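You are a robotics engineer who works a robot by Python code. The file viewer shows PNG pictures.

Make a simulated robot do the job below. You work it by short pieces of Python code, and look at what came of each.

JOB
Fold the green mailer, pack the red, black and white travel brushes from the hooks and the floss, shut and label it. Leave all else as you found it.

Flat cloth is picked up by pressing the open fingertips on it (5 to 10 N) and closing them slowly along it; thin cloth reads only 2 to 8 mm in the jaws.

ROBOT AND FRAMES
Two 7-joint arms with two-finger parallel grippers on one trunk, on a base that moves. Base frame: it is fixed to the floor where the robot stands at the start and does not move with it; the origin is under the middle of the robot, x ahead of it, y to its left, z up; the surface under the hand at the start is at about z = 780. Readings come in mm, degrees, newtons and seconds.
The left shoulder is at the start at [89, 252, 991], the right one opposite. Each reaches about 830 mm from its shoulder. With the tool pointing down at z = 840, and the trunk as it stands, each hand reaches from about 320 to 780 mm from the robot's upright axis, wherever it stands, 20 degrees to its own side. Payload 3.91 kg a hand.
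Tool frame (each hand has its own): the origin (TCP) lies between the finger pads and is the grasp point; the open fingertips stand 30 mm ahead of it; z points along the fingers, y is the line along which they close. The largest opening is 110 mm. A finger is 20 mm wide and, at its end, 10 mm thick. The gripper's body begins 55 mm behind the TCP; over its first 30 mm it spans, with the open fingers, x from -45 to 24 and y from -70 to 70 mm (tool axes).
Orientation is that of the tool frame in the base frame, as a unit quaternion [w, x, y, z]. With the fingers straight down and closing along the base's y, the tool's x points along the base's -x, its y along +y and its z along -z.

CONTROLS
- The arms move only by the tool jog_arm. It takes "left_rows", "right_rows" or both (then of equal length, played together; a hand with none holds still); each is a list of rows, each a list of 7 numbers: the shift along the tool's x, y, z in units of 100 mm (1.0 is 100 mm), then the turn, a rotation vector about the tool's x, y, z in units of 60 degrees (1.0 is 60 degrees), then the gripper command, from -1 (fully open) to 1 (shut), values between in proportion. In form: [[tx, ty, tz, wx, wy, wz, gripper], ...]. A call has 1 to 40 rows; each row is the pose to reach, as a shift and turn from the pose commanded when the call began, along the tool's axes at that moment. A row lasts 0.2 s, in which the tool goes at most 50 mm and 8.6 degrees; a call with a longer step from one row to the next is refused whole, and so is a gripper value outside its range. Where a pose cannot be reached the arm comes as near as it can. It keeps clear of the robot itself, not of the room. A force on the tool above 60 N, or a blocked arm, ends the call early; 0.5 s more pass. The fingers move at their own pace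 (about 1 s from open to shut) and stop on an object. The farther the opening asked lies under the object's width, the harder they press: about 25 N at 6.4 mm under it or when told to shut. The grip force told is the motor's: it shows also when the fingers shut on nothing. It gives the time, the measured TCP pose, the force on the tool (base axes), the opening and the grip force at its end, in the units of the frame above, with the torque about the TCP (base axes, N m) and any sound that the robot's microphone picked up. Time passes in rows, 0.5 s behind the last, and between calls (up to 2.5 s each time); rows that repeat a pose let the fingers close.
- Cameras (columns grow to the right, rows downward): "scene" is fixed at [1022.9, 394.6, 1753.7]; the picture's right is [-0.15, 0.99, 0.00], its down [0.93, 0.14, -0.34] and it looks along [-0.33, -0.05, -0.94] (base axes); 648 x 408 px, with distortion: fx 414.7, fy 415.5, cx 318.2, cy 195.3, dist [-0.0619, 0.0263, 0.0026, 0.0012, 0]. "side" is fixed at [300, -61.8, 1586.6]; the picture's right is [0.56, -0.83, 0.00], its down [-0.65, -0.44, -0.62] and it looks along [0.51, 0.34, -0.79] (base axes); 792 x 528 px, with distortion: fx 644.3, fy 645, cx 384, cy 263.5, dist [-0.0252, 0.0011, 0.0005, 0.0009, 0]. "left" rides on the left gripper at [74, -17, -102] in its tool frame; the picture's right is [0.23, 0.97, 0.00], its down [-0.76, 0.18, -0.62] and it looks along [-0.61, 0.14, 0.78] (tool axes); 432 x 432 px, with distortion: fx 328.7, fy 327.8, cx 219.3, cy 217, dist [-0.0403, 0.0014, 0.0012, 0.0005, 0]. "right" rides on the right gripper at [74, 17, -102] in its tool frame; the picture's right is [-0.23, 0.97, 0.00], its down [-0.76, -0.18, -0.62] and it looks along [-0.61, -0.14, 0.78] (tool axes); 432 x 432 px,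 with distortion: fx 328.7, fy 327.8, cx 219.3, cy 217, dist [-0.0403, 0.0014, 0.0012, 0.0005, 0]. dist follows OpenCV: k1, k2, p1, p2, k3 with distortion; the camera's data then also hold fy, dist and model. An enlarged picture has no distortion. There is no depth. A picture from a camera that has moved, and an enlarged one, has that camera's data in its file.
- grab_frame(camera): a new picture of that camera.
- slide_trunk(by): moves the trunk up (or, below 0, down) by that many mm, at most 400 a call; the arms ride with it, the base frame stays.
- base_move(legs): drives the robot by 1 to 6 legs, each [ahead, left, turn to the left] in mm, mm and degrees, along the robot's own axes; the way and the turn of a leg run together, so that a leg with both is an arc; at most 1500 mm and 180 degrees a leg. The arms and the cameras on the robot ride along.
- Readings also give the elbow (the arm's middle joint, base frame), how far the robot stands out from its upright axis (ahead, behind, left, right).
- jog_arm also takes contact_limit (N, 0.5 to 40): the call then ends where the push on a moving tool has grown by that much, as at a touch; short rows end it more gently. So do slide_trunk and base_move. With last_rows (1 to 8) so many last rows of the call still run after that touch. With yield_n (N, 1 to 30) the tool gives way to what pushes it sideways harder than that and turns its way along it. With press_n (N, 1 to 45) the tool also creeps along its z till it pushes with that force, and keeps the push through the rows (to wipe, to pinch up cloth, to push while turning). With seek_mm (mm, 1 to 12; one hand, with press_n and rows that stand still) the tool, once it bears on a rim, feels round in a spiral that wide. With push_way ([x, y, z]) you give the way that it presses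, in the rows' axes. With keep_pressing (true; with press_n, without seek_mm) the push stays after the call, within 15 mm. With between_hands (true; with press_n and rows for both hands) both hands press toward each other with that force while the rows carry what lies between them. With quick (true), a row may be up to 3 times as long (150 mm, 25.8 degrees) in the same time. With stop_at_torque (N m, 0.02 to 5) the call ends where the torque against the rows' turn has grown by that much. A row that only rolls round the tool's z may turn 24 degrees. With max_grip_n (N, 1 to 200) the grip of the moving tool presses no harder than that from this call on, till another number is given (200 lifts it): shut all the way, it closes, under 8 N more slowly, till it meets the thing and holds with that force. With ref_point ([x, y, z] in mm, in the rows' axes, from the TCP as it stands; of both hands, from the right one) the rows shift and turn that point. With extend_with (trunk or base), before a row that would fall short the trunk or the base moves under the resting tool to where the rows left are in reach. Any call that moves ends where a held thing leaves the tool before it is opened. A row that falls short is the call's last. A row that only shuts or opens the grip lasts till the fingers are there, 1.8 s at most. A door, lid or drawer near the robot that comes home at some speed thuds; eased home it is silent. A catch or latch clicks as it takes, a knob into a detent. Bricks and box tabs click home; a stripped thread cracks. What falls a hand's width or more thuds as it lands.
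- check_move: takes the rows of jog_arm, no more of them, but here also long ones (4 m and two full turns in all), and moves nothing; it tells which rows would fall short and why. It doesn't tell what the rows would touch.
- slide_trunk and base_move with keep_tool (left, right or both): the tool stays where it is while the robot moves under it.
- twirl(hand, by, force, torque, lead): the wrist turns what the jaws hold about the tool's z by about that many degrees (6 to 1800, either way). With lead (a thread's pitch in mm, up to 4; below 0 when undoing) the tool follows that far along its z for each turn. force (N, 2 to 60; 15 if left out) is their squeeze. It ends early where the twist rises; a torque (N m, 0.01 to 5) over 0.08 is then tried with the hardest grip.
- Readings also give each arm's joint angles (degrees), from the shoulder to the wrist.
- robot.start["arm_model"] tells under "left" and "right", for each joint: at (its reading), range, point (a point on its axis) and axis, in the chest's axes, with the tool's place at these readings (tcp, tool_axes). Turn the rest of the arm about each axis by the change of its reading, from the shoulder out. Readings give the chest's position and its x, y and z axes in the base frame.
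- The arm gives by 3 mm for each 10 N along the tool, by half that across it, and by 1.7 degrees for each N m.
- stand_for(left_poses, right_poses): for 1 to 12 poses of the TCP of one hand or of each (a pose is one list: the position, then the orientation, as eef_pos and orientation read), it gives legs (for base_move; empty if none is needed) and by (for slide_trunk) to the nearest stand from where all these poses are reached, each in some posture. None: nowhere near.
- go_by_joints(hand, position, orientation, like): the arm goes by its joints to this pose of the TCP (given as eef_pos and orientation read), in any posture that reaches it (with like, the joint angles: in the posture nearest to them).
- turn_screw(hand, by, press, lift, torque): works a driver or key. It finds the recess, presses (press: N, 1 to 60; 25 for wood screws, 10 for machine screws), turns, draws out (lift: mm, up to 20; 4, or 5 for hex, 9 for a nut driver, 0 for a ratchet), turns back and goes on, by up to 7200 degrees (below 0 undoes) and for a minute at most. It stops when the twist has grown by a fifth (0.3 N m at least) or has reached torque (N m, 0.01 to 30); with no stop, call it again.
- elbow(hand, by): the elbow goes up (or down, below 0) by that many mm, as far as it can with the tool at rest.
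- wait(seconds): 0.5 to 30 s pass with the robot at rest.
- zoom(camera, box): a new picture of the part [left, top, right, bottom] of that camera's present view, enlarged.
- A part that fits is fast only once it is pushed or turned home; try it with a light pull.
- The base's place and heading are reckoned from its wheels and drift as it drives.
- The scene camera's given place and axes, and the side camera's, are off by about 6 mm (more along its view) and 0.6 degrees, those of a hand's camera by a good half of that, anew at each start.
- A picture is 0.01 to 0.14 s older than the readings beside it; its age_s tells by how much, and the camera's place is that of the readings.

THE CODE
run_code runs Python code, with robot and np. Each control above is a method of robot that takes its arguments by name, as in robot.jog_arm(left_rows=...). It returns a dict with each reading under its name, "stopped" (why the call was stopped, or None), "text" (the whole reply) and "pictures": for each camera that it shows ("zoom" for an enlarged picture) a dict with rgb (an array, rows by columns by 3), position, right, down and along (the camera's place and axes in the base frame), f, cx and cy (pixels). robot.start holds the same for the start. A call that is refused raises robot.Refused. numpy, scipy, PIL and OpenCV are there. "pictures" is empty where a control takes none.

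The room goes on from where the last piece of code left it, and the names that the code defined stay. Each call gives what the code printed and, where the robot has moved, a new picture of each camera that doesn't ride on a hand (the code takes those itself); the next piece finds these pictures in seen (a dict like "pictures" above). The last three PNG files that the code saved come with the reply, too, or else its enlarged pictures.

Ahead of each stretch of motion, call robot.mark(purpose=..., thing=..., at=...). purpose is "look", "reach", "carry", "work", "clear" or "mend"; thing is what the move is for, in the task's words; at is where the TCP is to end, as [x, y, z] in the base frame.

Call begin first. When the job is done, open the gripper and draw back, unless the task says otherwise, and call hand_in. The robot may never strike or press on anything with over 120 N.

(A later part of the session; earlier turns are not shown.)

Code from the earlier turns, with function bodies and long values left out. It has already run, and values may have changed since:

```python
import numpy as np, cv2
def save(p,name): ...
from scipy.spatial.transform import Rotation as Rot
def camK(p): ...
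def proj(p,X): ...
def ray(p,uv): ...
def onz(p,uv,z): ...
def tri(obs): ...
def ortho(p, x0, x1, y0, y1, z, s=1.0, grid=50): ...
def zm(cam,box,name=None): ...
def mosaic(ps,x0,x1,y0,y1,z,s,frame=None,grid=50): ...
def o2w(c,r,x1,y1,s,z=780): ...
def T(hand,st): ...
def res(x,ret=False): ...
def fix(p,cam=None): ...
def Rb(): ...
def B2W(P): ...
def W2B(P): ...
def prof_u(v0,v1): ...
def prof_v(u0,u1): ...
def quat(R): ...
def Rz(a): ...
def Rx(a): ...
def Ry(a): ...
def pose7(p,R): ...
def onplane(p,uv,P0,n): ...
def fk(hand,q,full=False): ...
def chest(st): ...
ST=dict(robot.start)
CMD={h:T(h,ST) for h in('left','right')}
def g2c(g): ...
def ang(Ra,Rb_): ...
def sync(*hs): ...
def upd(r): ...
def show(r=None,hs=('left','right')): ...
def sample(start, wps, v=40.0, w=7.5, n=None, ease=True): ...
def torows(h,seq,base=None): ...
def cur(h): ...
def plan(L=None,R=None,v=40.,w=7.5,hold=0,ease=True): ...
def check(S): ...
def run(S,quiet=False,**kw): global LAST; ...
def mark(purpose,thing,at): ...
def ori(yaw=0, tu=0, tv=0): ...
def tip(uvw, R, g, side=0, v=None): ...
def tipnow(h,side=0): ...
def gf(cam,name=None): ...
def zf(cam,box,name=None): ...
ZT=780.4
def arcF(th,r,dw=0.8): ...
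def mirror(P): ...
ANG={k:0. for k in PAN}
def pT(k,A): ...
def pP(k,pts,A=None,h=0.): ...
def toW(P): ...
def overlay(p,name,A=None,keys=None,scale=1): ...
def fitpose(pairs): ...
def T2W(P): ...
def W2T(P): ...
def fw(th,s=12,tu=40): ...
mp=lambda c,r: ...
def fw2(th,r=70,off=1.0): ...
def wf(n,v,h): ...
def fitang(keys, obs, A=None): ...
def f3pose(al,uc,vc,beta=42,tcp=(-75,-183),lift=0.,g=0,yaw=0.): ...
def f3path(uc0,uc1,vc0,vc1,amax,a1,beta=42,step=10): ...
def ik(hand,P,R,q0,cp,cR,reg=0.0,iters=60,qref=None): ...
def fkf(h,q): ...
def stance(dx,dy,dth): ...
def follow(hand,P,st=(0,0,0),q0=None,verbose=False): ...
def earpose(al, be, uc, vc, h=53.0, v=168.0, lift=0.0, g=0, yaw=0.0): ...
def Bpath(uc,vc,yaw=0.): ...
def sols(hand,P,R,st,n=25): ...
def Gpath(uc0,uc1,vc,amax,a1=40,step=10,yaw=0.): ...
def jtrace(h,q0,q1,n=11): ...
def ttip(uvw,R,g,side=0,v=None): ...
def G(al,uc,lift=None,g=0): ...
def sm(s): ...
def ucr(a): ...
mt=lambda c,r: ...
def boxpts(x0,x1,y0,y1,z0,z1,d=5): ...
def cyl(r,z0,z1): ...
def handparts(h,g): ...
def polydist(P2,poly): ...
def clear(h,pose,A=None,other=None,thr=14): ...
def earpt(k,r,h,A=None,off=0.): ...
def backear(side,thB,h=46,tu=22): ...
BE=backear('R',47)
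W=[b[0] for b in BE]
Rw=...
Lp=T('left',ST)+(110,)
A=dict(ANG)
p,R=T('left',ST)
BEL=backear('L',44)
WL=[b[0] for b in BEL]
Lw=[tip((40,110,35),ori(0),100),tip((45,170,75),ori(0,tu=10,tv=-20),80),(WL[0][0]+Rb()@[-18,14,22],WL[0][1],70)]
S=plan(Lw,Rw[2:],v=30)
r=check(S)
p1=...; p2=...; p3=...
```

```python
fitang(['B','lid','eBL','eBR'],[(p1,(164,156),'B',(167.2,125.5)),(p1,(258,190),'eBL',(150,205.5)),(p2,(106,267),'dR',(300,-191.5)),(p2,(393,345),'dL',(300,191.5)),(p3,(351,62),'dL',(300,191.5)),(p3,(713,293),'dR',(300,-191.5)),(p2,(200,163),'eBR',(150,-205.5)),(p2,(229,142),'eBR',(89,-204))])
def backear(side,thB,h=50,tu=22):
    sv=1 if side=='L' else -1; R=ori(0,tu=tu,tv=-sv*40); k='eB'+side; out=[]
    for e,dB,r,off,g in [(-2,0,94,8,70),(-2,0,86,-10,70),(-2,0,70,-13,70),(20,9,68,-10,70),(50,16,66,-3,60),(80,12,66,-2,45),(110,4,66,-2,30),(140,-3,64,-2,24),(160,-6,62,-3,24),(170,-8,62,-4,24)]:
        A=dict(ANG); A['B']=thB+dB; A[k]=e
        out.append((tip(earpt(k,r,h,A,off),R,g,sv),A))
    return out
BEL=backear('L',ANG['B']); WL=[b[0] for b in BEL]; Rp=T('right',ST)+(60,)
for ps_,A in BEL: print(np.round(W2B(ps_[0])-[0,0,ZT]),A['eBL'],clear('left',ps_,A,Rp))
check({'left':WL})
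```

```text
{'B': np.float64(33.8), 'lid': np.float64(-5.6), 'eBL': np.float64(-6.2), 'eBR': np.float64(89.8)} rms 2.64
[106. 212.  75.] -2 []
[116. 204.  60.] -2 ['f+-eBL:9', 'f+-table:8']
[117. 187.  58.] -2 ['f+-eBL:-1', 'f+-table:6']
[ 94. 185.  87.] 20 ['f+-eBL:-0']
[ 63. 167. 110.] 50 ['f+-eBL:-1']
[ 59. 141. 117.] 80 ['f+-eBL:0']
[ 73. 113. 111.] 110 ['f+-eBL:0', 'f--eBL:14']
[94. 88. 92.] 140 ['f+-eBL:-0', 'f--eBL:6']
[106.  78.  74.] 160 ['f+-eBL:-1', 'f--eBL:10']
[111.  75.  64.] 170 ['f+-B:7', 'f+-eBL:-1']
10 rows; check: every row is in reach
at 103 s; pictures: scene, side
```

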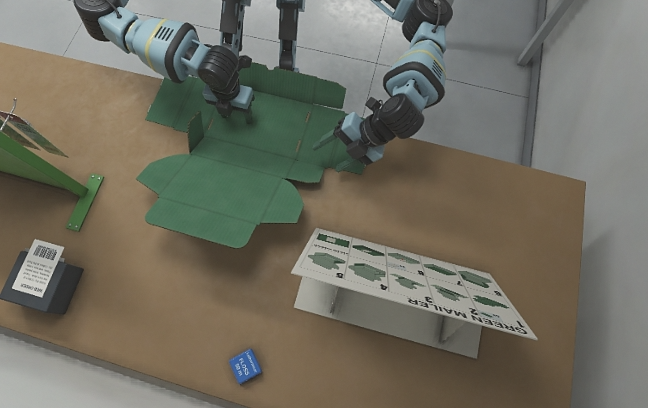

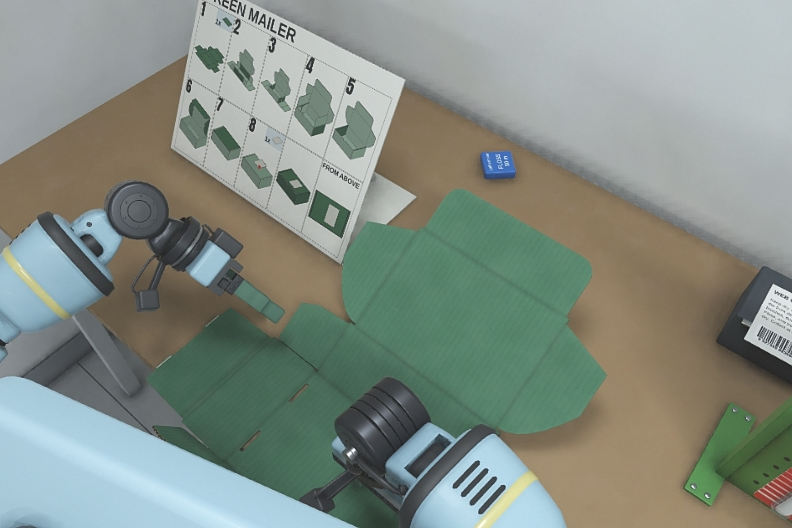

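```python
sync('left')
mark('reach','left back ear of the green mailer',WL[2][0])
run(plan(L=[WL[0]+(25,),WL[1]+(12,),WL[2]+(10,)]),quiet=True)
pa=gf('left','a1'); print(tipnow('left',1),ST['left_wrist_force'])
mark('work','left back ear of the green mailer',WL[-1][0])
r=run(plan(L=WL[3:],v=20,hold=2)); print(r['left_torque'],r.get('left_mean force'))
p1=gf('left','a2')
```

```text
[136.3 195.8  17.1] [-0.1, 1.2, -0.4]
t 108.2 stopped: None {"left joints allow a turn about the tool's z of": [190.0, -160.0], 'stops so far': '1, the hardest at 72 N'}
  left box [112.4  75.6 847.4] err [1.1 0.4 2.5] 0.3 F [0.9 0.7 0. ] gap 24.2 0.0 q [112  49 -71  86 109 -63  15]
[0.04, -0.01, 0.03] [-0.27, 1.0, 0.15]
at 108 s; pictures: scene, side, a1.png, a2.png
```

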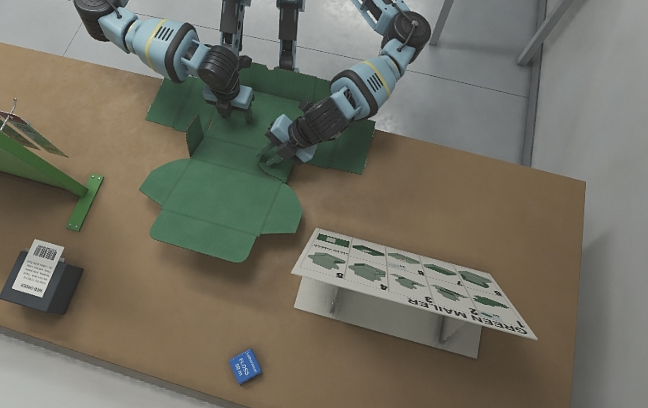

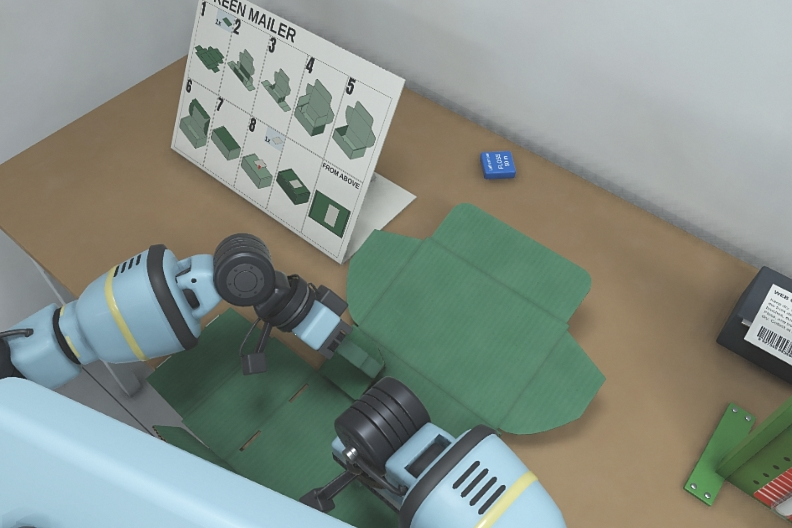

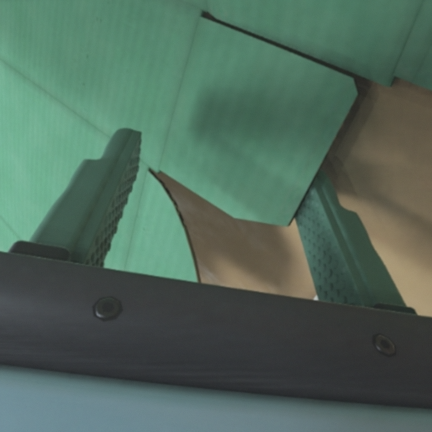

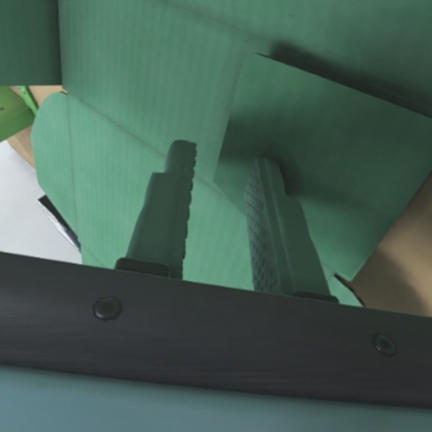

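```python
sync('left'); ANG['eBL']=95; ANG['B']=32
RV=ori(-90)
Lw=[WL[7][:3],(WL[6][0]+Rb()@[-4,-6,8],WL[6][1],30),tip((45,120,128),ori(-20,tu=12,tv=-24),36),tip((-70,175,118),ori(-62,tu=3,tv=-6),40),tip((-142,185,92),RV,40,1),tip((-142,185,30),RV,40,1)]
S=plan(L=Lw,v=36); Rp=T('right',ST)+(60,)
for i in range(len(S['left'])): print(i,clear('left',S['left'][i],other=Rp))
Lw2=[tip((u,v,30),RV,g,1) for u,v,g in [(-100,185,60),(-62,178,82),(-39,153,96),(-37,116,94),(-52,88,66),(-66,80,38),(-77,80,14)]]
for w_ in Lw2: print([c for c in clear('left',w_,other=Rp) if 'other' in c])
r=check({'left':S['left']+Lw2})
```

```text
0 ['f+-eBL:0']
1 ['f+-eBL:-0']
2 ['f+-eBL:1']
3 ['f+-eBL:6']
4 []
5 []
6 []
7 []
8 []
9 []
10 []
11 []
12 []
13 []
14 []
15 []
16 []
17 ['f+-eFL:14']
18 ['f+-eFL:9']
[]
[]
[]
[]
[]
[]
[]
26 rows; check: every row is in reach
at 108 s; pictures: scene, side
```

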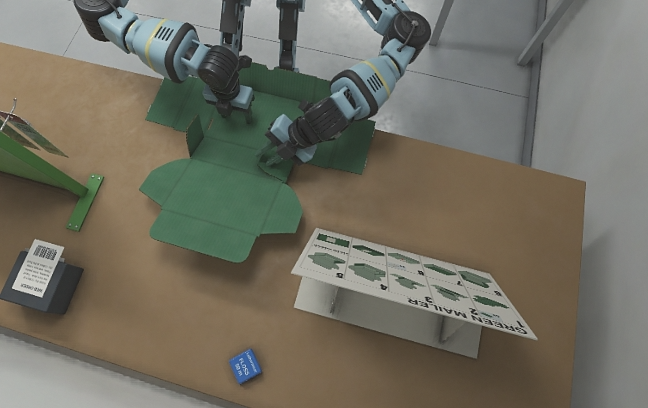

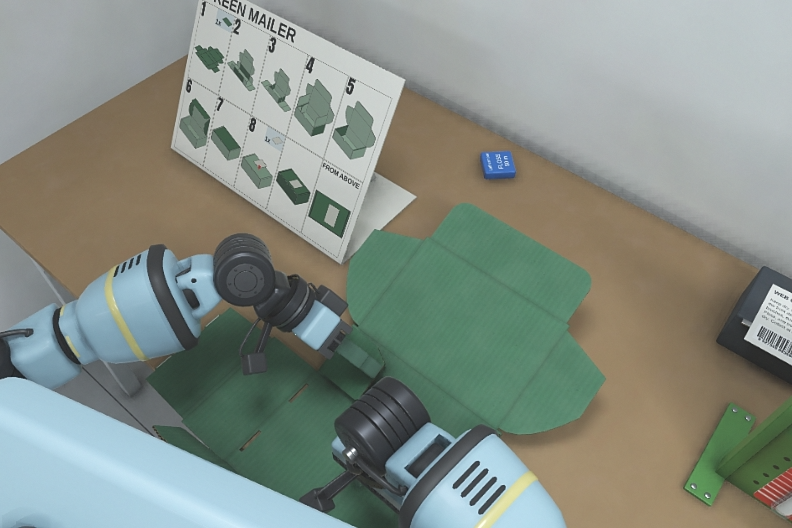

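```python
Lw[-2]=tip((-147,185,92),RV,40,1); Lw[-1]=tip((-147,185,30),RV,40,1)
mark('reach','left front ear of the green mailer',Lw[-1][0]); run(plan(L=Lw,v=36),quiet=True); sync('left')
pa=gf('left','a1')
mark('work','left front ear of the green mailer',Lw2[-1][0])
r=run(plan(L=Lw2,v=22),quiet=True)
r=run({'left':[(CMD['left'][0],CMD['left'][1],6)]*2},max_grip_n=8); print(r['left_torque'])
p1=gf('left','a2')
```

```text
t 115.9 stopped: None {"left joints allow a turn about the tool's z of": [140.0, -200.0], 'stops so far': '1, the hardest at 72 N'}
  left box [-81.5  80.7 840.2] err [ 2.5  0.7 -0.2] 0.8 F [ 4.2 -1.9  0.7] gap 10.9 8.2 q [122  55 -78 126  92 -98 -26]
[0.04, -0.37, 0.06]
at 116 s; pictures: scene, side, a1.png, a2.png
```

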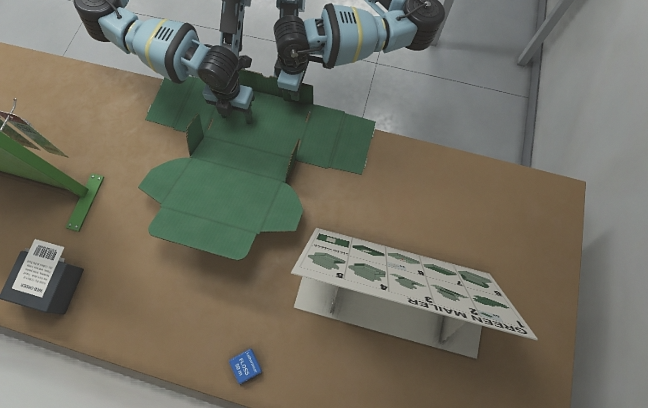

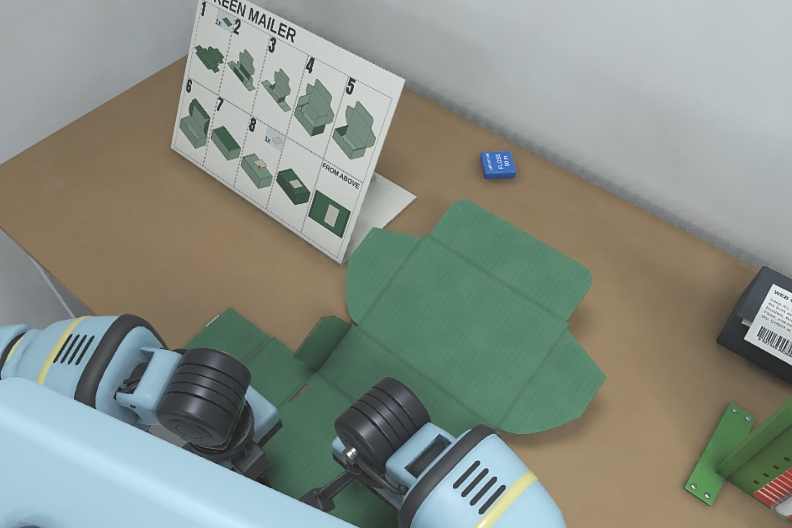

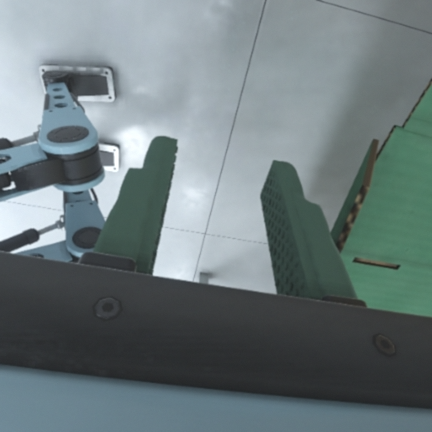

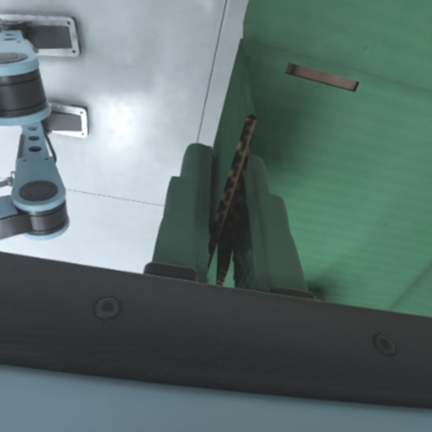

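```python
sync('left')
p,R=T('right',ST); CMD['right']=(p-[0,0,11.],R)
RH=ori(-90,tu=-12)
Lw=[tip((-62,82,42),RV,38,1),tip((-46,92,80),RV,62,1),tip((-20,112,122),ori(-90,tu=-4),85,1),tip((80,121,135),ori(-90,tu=-10),108,1),tip((138,121,112),RH,108,1)]
Rw=[tip((10,-57,8),ori(0),60,v=5),tip((12,-36,9),ori(0),60,v=5),tip((12,-34,6),ori(0),60,v=2)]
S=plan(Lw,Rw,v=32); r=check(S)
if 'every row is in reach' in r['text']:
    mark('reach','left ears of the green mailer',Lw[-1][0]); run(S,max_grip_n=200); sync()
    mark('work','green mailer',Rw[-1][0]); run({'right':[cur('right')]*3},press_n=22,keep_pressing=True); sync('left')
    ANG.update(F=72,eFL=97,eBL=92,B=30)
    p2=zf('scene',[130,30,390,260],'a2'); p3=zf('side',[170,280,520,528],'a3'); p1=gf('left','a1')
    overlay(p2,'a2'); overlay(p3,'a3'); overlay(p1,'a1',scale=2)
```

```text
11 rows; check: every row is in reach
t 119.1 stopped: None {"left joints allow a turn about the tool's z of": [110.0, -240.0], "right joints allow a turn about the tool's z of": [270.0, -70.0], 'stops so far': '1, the hardest at 72 N'}
  left box [ 90.5 121.7 929.9] err [-0.9  0.7 -3.1] 0.7 F [-0.2  0.1  0. ] gap 106.1 0.1 q [ 142   30  -97   63  108 -108  -62]
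  right box [ 11.1 -34.5 815.9] err [-0.9 -0.5 -0.5] 0.4 F [ 0.8 -0.3  0.2] gap 60.0 0.1 q [132  -7 -95  70 -82  87 -97]
t 119.9 stopped: None {"right joints allow a turn about the tool's z of": [270.0, -70.0], 'stops so far': '1, the hardest at 72 N'}
  right box [ 11.5 -32.6 813.2] err [ 0.4  1.9 -2.7] 0.4 F [-0.3 -1.8 20.6] gap 59.6 0.0 q [132  -7 -95  70 -83  86 -97]
at 120 s; pictures: scene, side, a2.png, a3.png, a1.png
```

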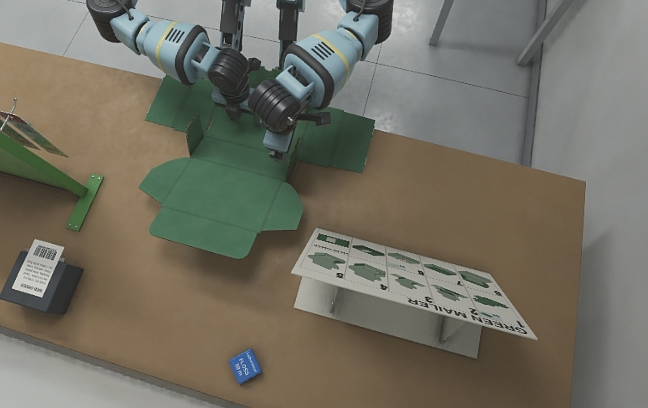

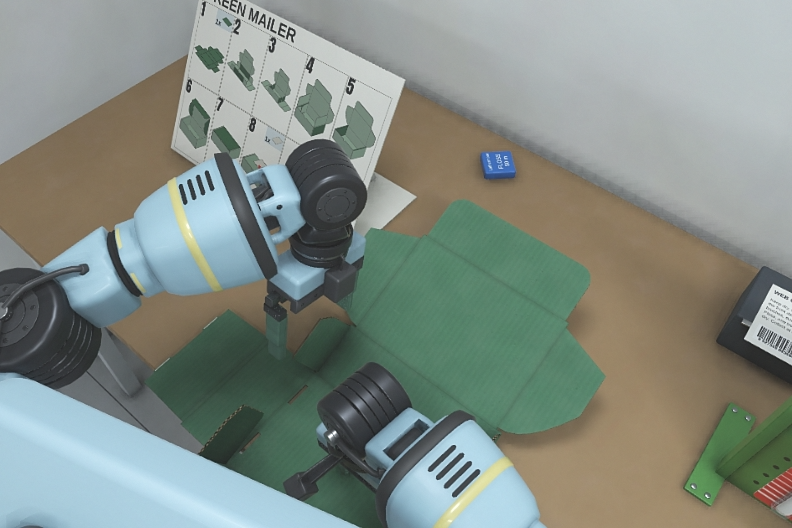

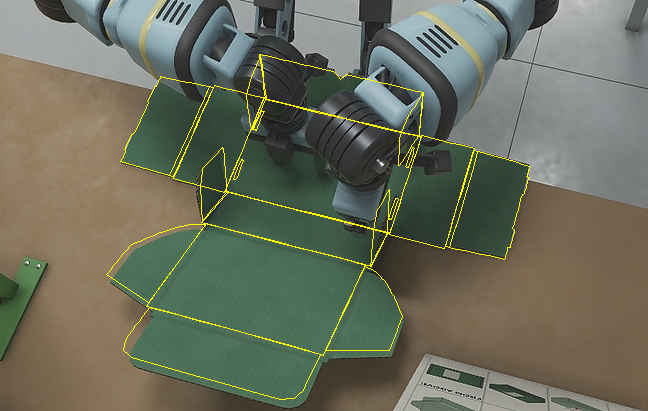

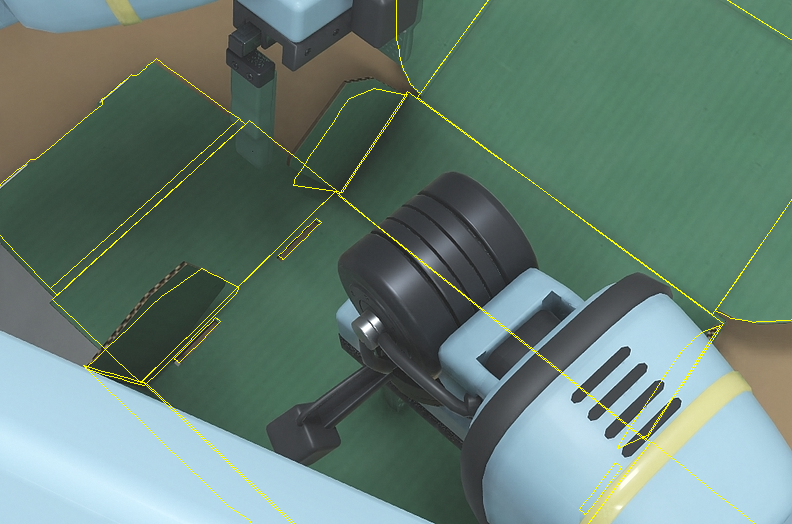

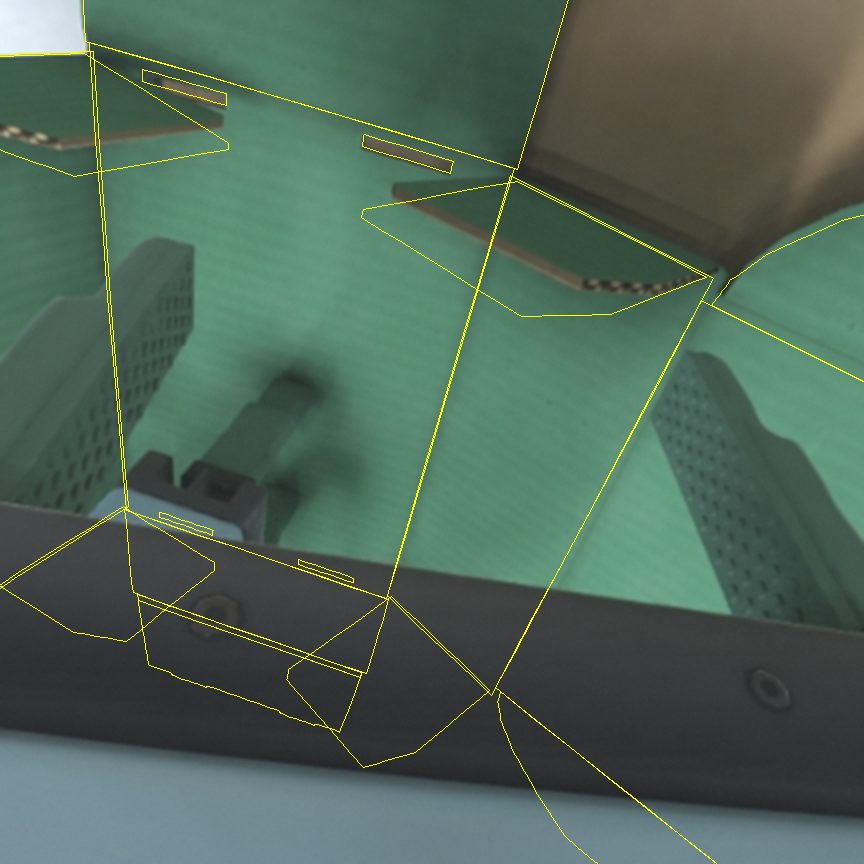

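```python
fitang(['B','lid','eBL','eFL','F','eBR'],[(p1,(291,142),'eBL',(150,205.5)),(p1,(197,95),'eBL',(89,204)),(p1,(31,72),'eFL',(-150,205.5)),(p1,(111,61),'eFL',(-89,204)),(p3,(184,263),'eFL',(-150,205.5)),(p3,(346,81),'eBL',(150,205.5)),(p3,(86,366),'F',(-167.2,125.5)),(p2,(111,283),'dR',(300,-191.5)),(p2,(391,357),'dL',(300,191.5)),(p2,(195,169),'eBR',(150,-205.5)),(p2,(221,146),'eBR',(89,-204))])
for k in('eBL','eFL'):
    print(k,[np.round(earpt(k,r,h),1) for r,h in[(80,66),(55,77.3),(42,78),(30,79)]])
```

```text
{'B': np.float64(25.9), 'lid': np.float64(-4.9), 'eBL': np.float64(84.8), 'eFL': np.float64(91.3), 'F': np.float64(70.4), 'eBR': np.float64(86.2)} rms 2.1
eBL [array([108.8, 132.8, 101.5]), array([129.8, 130.5,  84. ]), array([136.1, 129.3,  72.7]), array([142.2, 128.2,  62.4])]
eFL [array([-31. , 123.7,  90. ]), array([-58.3, 124.2,  92.3]), array([-70.8, 124.5,  88.6]), array([-82.5, 124.8,  85.5])]
at 120 s; pictures: none, as the robot has not moved
```

```python
def bcon(th,r,inter=2.):
    t=np.radians(th); h=80.6-0.06*r-inter
    return (84.2+h*np.cos(t)-r*np.sin(t), 1+h*np.sin(t)+r*np.cos(t))
sync('left')
Lw=[tip((143,128.5,90),RH,106,1),tip((143,128.5,73),RH,106,1,v=10)]
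Lw2=[]
for th,r_,v_ in [(26,41,128.5),(35,42,128.5),(45,43,128),(55,45,128),(65,47,127.5),(75,49,127),(83,51,126.5),(89,52,126)]:
    u_,w_=bcon(th,r_,1.0); Lw2.append(tip((u_,v_,w_),RH,106,1)); A=dict(ANG); A['B']=th; print(th,round(u_),round(w_),clear('left',Lw2[-1],A,T('right',ST)+(60,)),clear('right',T('right',ST)+(60,),A)[:1])
r=check({'left':Lw+Lw2})
if 'every row is in reach' in r['text']:
    mark('work','back wall of the green mailer',Lw2[-1][0])
    r=run(plan(L=Lw+Lw2,v=13,hold=2)); print(tipnow('left',1),r['left_torque'],r.get('left_mean force'))
    p1=gf('left','a1')
```

```text
26 136 72 ['f+-eBL:-0'] ['f+-base:1']
35 123 80 ['f+-eBL:-0'] ['f+-base:1']
45 108 86 ['f+-eBL:0'] ['f+-base:1']
55 91 90 ['f+-eBL:0'] ['f+-base:1']
65 74 90 ['f+-eBL:0'] ['f+-base:1']
75 57 88 ['f+-eBL:-1'] ['f+-base:1']
83 43 83 ['f+-eBL:-1', 'f--eFL:12'] ['f+-base:1']
89 34 78 ['f+-eBL:-1', 'f--eFL:10'] ['f+-base:1']
Traceback (most recent call last):
  File "code70", line 10, in <module>
    r=check({'left':Lw+Lw2})
  File "code14", line 55, in check
    r=robot.check_move(**{h+'_rows':torows(h,[s[i] for i in idx]) for h,s in S.items()}); print(N,'rows; check:',r['text']); return r
                                    ~~~~~~^^^^^^^^^^^^^^^^^^^^^^^
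  File "code14", line 38, in torows
    for p,R,g in seq:
        ^^^^^
ValueError: too many values to unpack (expected 3)
at 120 s; pictures: none, as the robot has not moved
```

```python
def torows(h,seq,base=None):
    p0,R0=base or CMD[h]; rows=[];prev=np.zeros(3)
    for s_ in seq:
        p,R,g=s_[:3]
        rv=Rot.from_matrix(R0.T@R).as_rotvec(); a=np.linalg.norm(rv)
        if a>1e-6:
            alt=rv*(1-2*np.pi/a)
            if np.linalg.norm(alt-prev)<np.linalg.norm(rv-prev): rv=alt
        prev=rv
        rows.append([float(x) for x in np.r_[R0.T@(p-p0)/100,np.degrees(rv)/60,g2c(g)]])
    return rows
def ok(S): return 'every row is in reach' in check(S)['text']
if ok({'left':Lw+Lw2}):
    mark('work','back wall of the green mailer',Lw2[-1][0])
    r=run(plan(L=Lw+Lw2,v=13,hold=2)); print(tipnow('left',1),r['left_torque'],r.get('left_mean force'))
    p1=gf('left','a1')
```

```text
10 rows; check: every row is in reach
t 123.2 stopped: None {"left joints allow a turn about the tool's z of": [130.0, -230.0], 'stops so far': '1, the hardest at 72 N'}
  left box [-12.2 127.1 900.9] err [-0.2  1.1  1.8] 0.7 F [2.8 0.1 4.3] gap 106.3 1.5 q [ 141   48  -95   97  109 -103  -46]
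[ 34.  127.1  80.7] [-0.03, -0.36, 0.0] [3.3, 0.2, 4.16]
at 123 s; pictures: scene, side, a1.png
```

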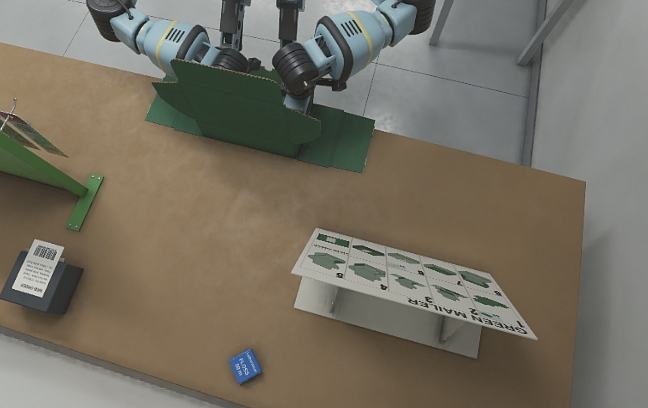

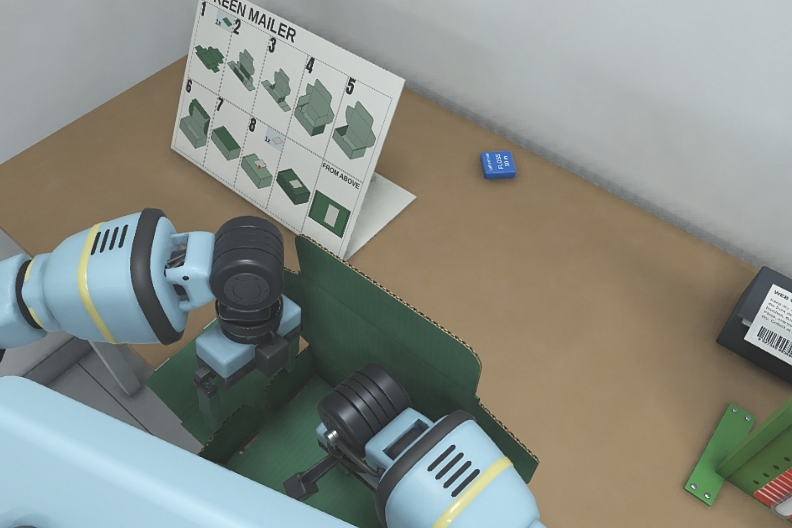

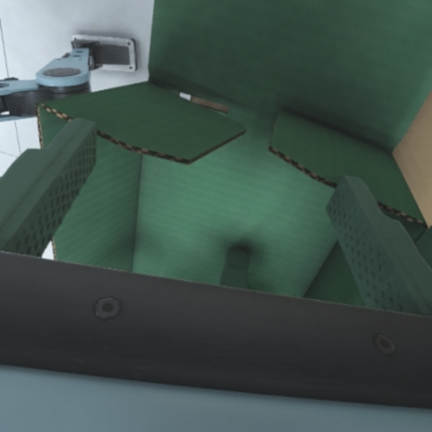

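```python
ANG.update(B=86,lid=0)
p3=zf('side',[170,280,400,500],'a3')
fitang(['B','eBL','eFL','F'],[(p1,(270,149),'eBL',(150,205.5)),(p1,(275,114),'eBL',(89,204)),(p1,(188,162),'eFL',(-150,205.5)),(p1,(245,130),'eFL',(-89,204)),(p1,(39,106),'F',(-167.2,125.5)),(p1,(424,224),'B',(167.2,125.5))])
overlay(p3,'a3'); overlay(p1,'a1',scale=2)
for k in('eBL','eFL'):
    print(k,[np.round(earpt(k,r,h),1) for r,h in[(80,66),(55,77.3),(42,78),(30,79)]])
print(tipnow('left',1),tipnow('left',-1))
```

```text
{'B': np.float64(92.1), 'eBL': np.float64(88.3), 'eFL': np.float64(92.2), 'F': np.float64(69.7)} rms 1.12
eBL [array([  1.9, 127.9,  64. ]), array([ 26.4, 127.1,  76.2]), array([ 39.4, 126.7,  77.4]), array([ 51.3, 126.4,  78.8])]
eFL [array([-32. , 122.5,  90.6]), array([-59.4, 123.4,  92.5]), array([-71.8, 123.9,  88.7]), array([-83.4, 124.4,  85.5])]
[ 34.  127.1  80.7] [-70.2 127.1 101.5]
at 123 s; pictures: a3.png, a1.png
```

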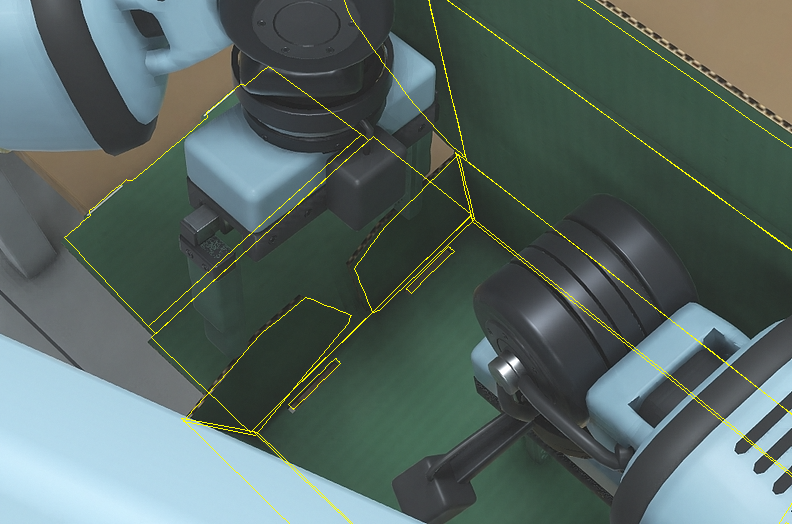

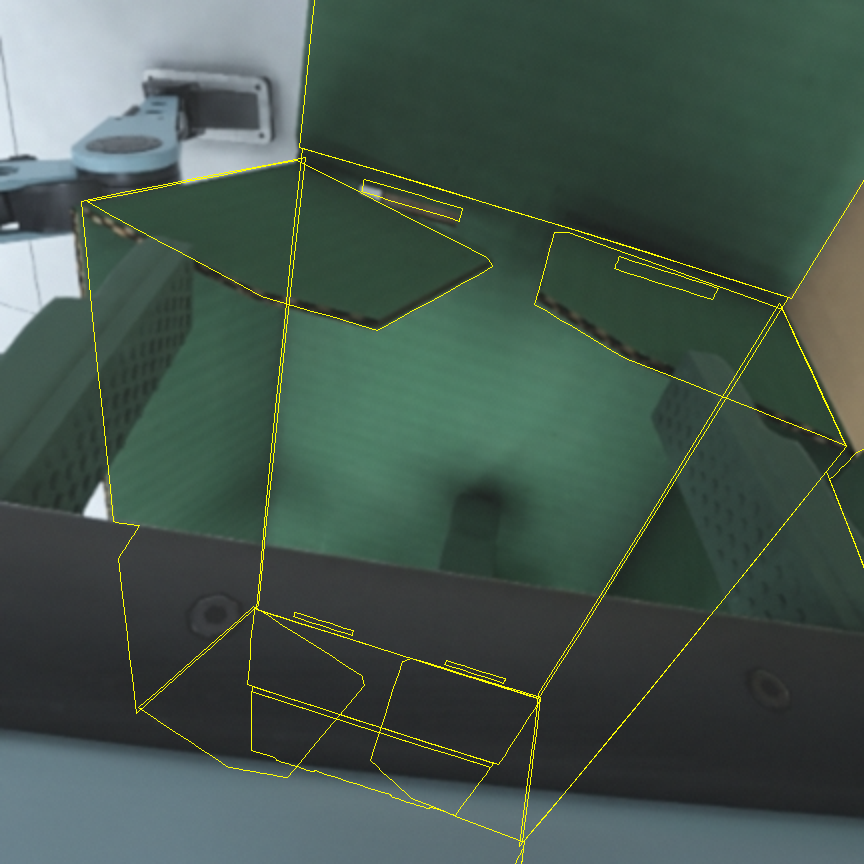

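```python
steps=[(104,-9.5,78),(99,-7.2,77.8),(93,-6.6,77.7),(87,-5.9,77.6),(81,-4.9,77.5),(75,-3.6,77.3),(70,-2.2,77.1),(66,-0.9,77),(64,0,77),(64,0,77)]
seq=[tip((33,126-i*0.1,w_),ori(-90,tu=t_),g_,1) for i,(g_,t_,w_) in enumerate(steps)]
mark('work','front wall of the green mailer',seq[-1][0])
r=run({'left':seq}); print(tipnow('left',1),tipnow('left',-1),r['left_torque'])
r=run({'left':[cur('left')]*3},press_n=14,keep_pressing=True); print(tipnow('left',1),tipnow('left',-1),r['left_torque'])
p1=gf('left','a1'); ANG.update(F=90,B=91); overlay(p1,'a1',scale=2)
p3=zf('side',[170,280,400,500],'a3'); overlay(p3,'a3')
```

```text
t 125.8 stopped: None {"left joints allow a turn about the tool's z of": [120.0, -220.0], 'stops so far': '1, the hardest at 72 N'}
  left box [ -1.5 125.  889.9] err [-2.5 -0.1  2.5] 0.1 F [-2.4  1.   8.4] gap 63.3 0.0 q [140  51 -95 104 100 -94 -44]
[ 30.2 125.   79.5] [-33.1 125.   79.5] [-0.01, -0.12, 0.02]
t 126.6 stopped: None {"left joints allow a turn about the tool's z of": [130.0, -220.0], 'stops so far': '1, the hardest at 72 N'}
  left box [ -1.5 124.9 889.7] err [-2.5 -0.2  2.3] 0.2 F [-1.7  1.3 13.4] gap 62.1 0.0 q [140  51 -95 104 100 -94 -44]
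[ 29.6 124.9  79.4] [-32.5 124.9  79.2] [0.02, -0.09, 0.03]
at 127 s; pictures: scene, side, a1.png, a3.png
```

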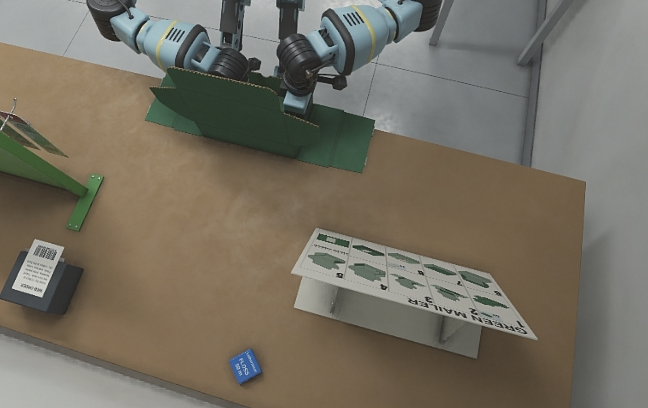

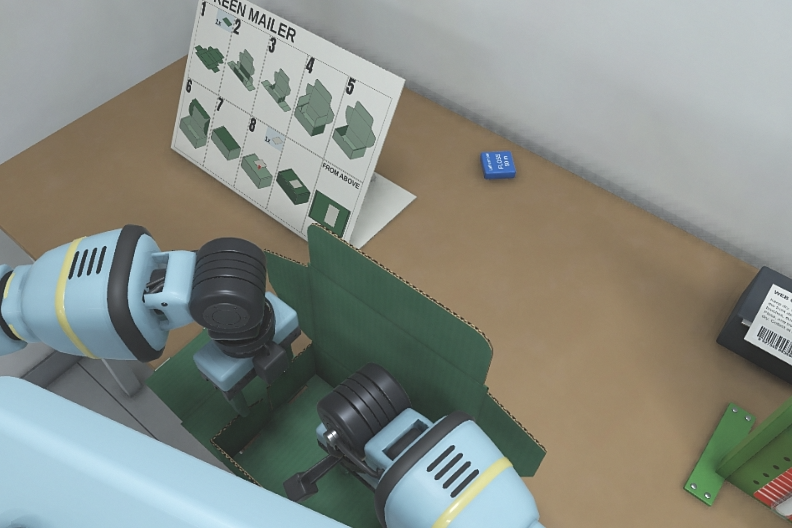

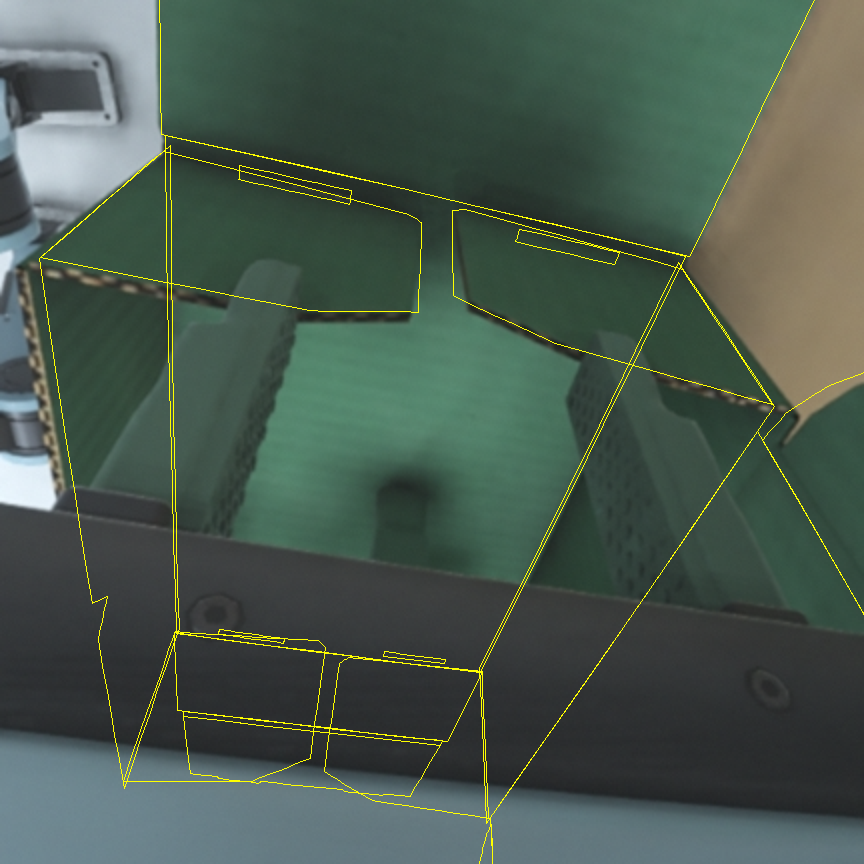

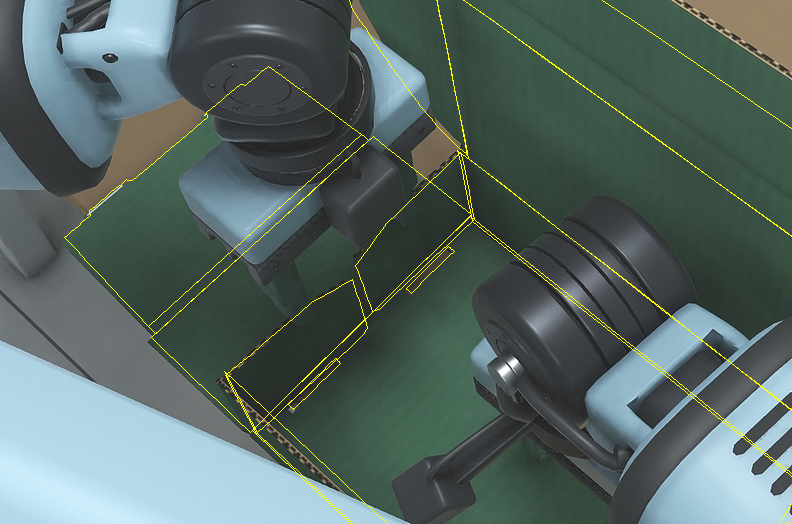

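```python
ANG.update(F=87.5,B=88,eFR=97,eBR=87,eFL=93,eBL=91)
def sideA(side,ph,sg):
    A=dict(ANG); A['o'+side]=ph; A['s'+side]=sg/2; A['i'+side]=sg/2; return A
def sidepath(side,u0=-72.,u1=-5.):
    sv=1 if side=='L' else -1; inner=-sv; out={}
    def P(s,w,u,t,g,back,A,v=None):
        if back: s,w=s+10*np.cos(np.radians(t)),w-10*np.sin(np.radians(t))
        return (tip((u,sv*s,w),ori(0,tv=-sv*t),g,inner,v=v),A)
    def face(ph,sg,d):
        X=pP('i'+side,[(0,sv*(218.5+d))],sideA(side,ph,sg),-1.)[0]; return sv*X[1],X[2]
    A0=sideA(side,0,0)
    out['in']=[P(316,22,u0-2,35,0,True,A0),P(311,-9,u0,35,0,True,A0,14),P(293,-15,u0,35,0,True,A0,10)]
    up=[]
    for ph,sg,u in [(3,0,u0),(12,0,u0+2),(22,4,u0+10),(32,10,u0+24)]:
        s,w=face(ph,sg,81.5); up.append(P(s-0.574*15,w-0.819*15,u,35,0,True,sideA(side,ph,sg)))
    for ph,sg,d,u,t,g in [(44,15,58,u0+42,35,0),(58,19,48,u1-8,35,12),(72,22,45,u1,35,36),(88,25,45,u1,35,58),(90,42,46,u1,35,70),(90,60,48,u1,33,76)]:
        s,w=face(ph,sg,d); up.append(P(s,w,u,t,g,True,sideA(side,ph,sg)))
    out['up']=up; dn=[]
    for sg,d,t,so in [(76,49,30,148),(92,50,25,138),(115,52,16,131.5),(132,54,10,130.5),(148,57,5,130.5),(163,60,0,130.5)]:
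        s,w=face(90,sg,d); g=(so-s)/np.cos(np.radians(t)); dn.append(P(s,w,u1,t,g,False,sideA(side,90,sg)))
    out['down']=dn; return out
SP=sidepath('R'); Lp=T('left',ST)+(62,)
for k in SP:
    for ps_,A in SP[k]: print(k,np.round(W2B(ps_[0])-[0,0,ZT]),round(ps_[2]),A['oR'],2*A['sR'],clear('right',ps_,A,Lp,thr=10))
p,R=T('right',ST); CMD['right']=(p-[0,0,10.],R)
Rw=[tip((8,-38,50),ori(0),50),tip((-5,-70,112),ori(0,tv=5),30),tip((-45,-210,112),ori(0,tv=22),6),tip((-76,-322,55),ori(0,tv=34),0)]
S=plan(R=Rw,v=40)
for i,s_ in enumerate(S['right']): print(i,clear('right',s_,other=Lp))
check({'right':S['right']+[x[0] for k in SP for x in SP[k]]})
```

```text
in [ -74. -341.   41.] 0 0 0.0 []
in [ -72. -336.   10.] 0 0 0.0 ['f+-table:7', 'f--table:7']
in [ -72. -318.    4.] 0 0 0.0 ['body-table:9', 'f+-iR:3', 'f+-table:7', 'f--table:7']
up [ -72. -317.   16.] 0 3 0.0 ['f+-iR:-0', 'f+-table:7', 'f--iR:8', 'f--table:7']
up [ -70. -313.   42.] 0 12 0.0 ['f+-iR:-0', 'f--iR:8']
up [ -62. -302.   76.] 0 22 4.0 ['f+-iR:-0', 'f--iR:8']
up [ -48. -283.  110.] 0 32 10.0 ['f+-iR:-0', 'f--iR:9']
up [ -30. -249.  132.] 0 44 15.0 ['f+-iR:-0', 'f--iR:10']
up [ -13. -217.  140.] 12 58 19.0 ['f+-iR:-0']
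up [  -5. -193.  140.] 36 72 22.0 ['f+-iR:-0']
up [  -5. -163.  135.] 58 88 25.0 ['f+-iR:-0']
up [  -5. -150.  124.] 70 90 42.0 ['f+-iR:0']
up [  -5. -141.  114.] 76 90 60.0 ['f+-iR:-1']
down [  -5. -128.  108.] 82 90 76.0 ['f+-iR:0']
down [  -5. -119.  100.] 71 90 92.0 ['f+-iR:0', 'f--eBR:7', 'f--oR:8']
down [  -5. -112.   88.] 58 90 115.0 ['f+-iR:0', 'f--eBR:1', 'f--oR:2']
down [  -5. -111.   77.] 49 90 132.0 ['f+-iR:0', 'f--eBR:0', 'f--oR:1', 'f--sR:8']
down [  -5. -113.   67.] 39 90 148.0 ['f+-iR:-0', 'f--eBR:-0', 'f--oR:1', 'f--sR:5']
down [  -5. -117.   58.] 27 90 163.0 ['f+-iR:0', 'f--eBR:-0', 'f--oR:1', 'f--sR:2', 'f--iR:8']
0 []
1 []
2 []
3 []
4 []
5 []
6 []
7 []
8 []
9 []
10 []
11 []
31 rows; check: every row is in reach
at 127 s; pictures: scene, side
```

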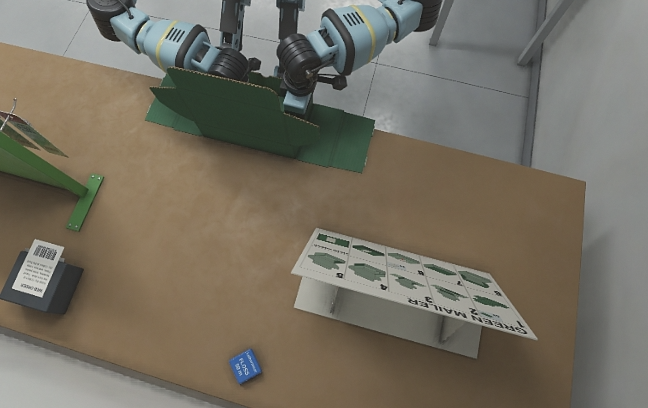

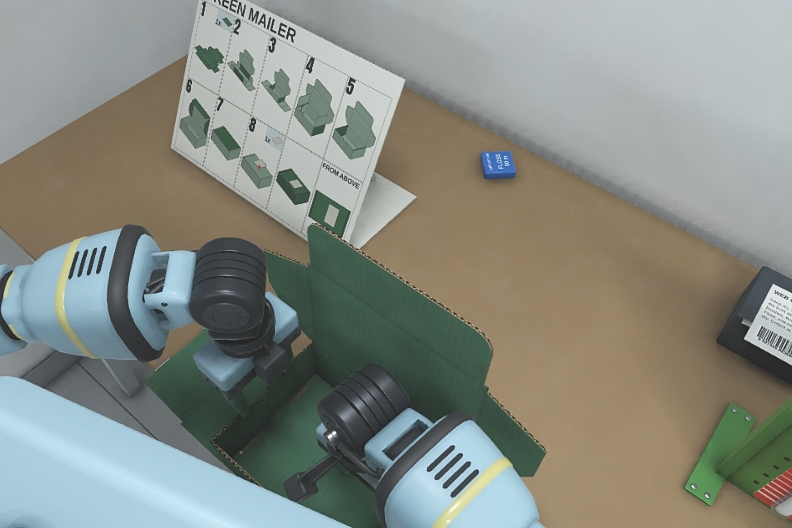

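```python
def sidepath(side,u0=-73.,u1=-5.):
    sv=1 if side=='L' else -1; inner=-sv; out={}
    def P(s,w,u,t,g,back,A,v=None):
        if back: s,w=s+10*np.cos(np.radians(t)),w-10*np.sin(np.radians(t))
        return (tip((u,sv*s,w),ori(0,tv=-sv*t),g,inner,v=v),A)
    def face(ph,sg,d):
        X=pP('i'+side,[(0,sv*(218.5+d))],sideA(side,ph,sg),-1.)[0]; return sv*X[1],X[2]
    A0=sideA(side,0,0)
    out['in']=[P(311,-7,u0,35,0,True,A0,14),P(293,-14,u0,35,0,True,A0,10)]
    up=[]
    for ph,sg,u in [(3,0,u0),(12,0,u0+1),(22,4,u0+2),(32,10,u0+3)]:
        s,w=face(ph,sg,81.5); up.append(P(s-0.574*16,w-0.819*16,u,35,0,True,sideA(side,ph,sg)))
    for ph,sg,d,u,t,g in [(44,15,58,u0+6,35,0),(58,19,48,u0+28,35,12),(72,22,45,u1-12,35,36),(88,25,45,u1,35,58),(90,42,46,u1,35,70),(90,60,48,u1,33,76)]:
        s,w=face(ph,sg,d); up.append(P(s,w,u,t,g,True,sideA(side,ph,sg)))
    out['up']=up; dn=[]
    for sg,d,t,so in [(76,49,30,148),(92,50,25,138),(115,52,16,131.5),(132,54,10,130.5),(148,57,5,130.5),(163,60,0,130.5)]:
        s,w=face(90,sg,d); g=(so-s)/np.cos(np.radians(t)); dn.append(P(s,w,u1,t,g,False,sideA(side,90,sg)))
    out['down']=dn; return out
SP=sidepath('R')
Rw[-1]=tip((-77,-324,40),ori(0,tv=35),0)
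mark('reach','right side wall of the green mailer',SP['in'][-1][0][0])
run(plan(R=Rw,v=40)); sync('right'); p1=gf('right','a1'); overlay(p1,'a1',scale=2); print(ST['left_wrist_force'],tipnow('left',1))
p2=gf('left','a2'); overlay(p2,'a2',scale=2)
```

```text
t 130.4 stopped: None {"right joints allow a turn about the tool's z of": [280.0, -60.0], 'stops so far': '1, the hardest at 72 N'}
  right box [ -77.2 -342.   844.5] err [-0.2 -0.8 -0.5] 0.5 F [-0.1  0.5  0.3] gap 0.0 18.4 q [ 117   72  -78  136  -78   62 -112]
[-5.1, 1.1, 14.9] [ 31.6 125.4  80.6]
at 130 s; pictures: scene, side, a1.png, a2.png
```

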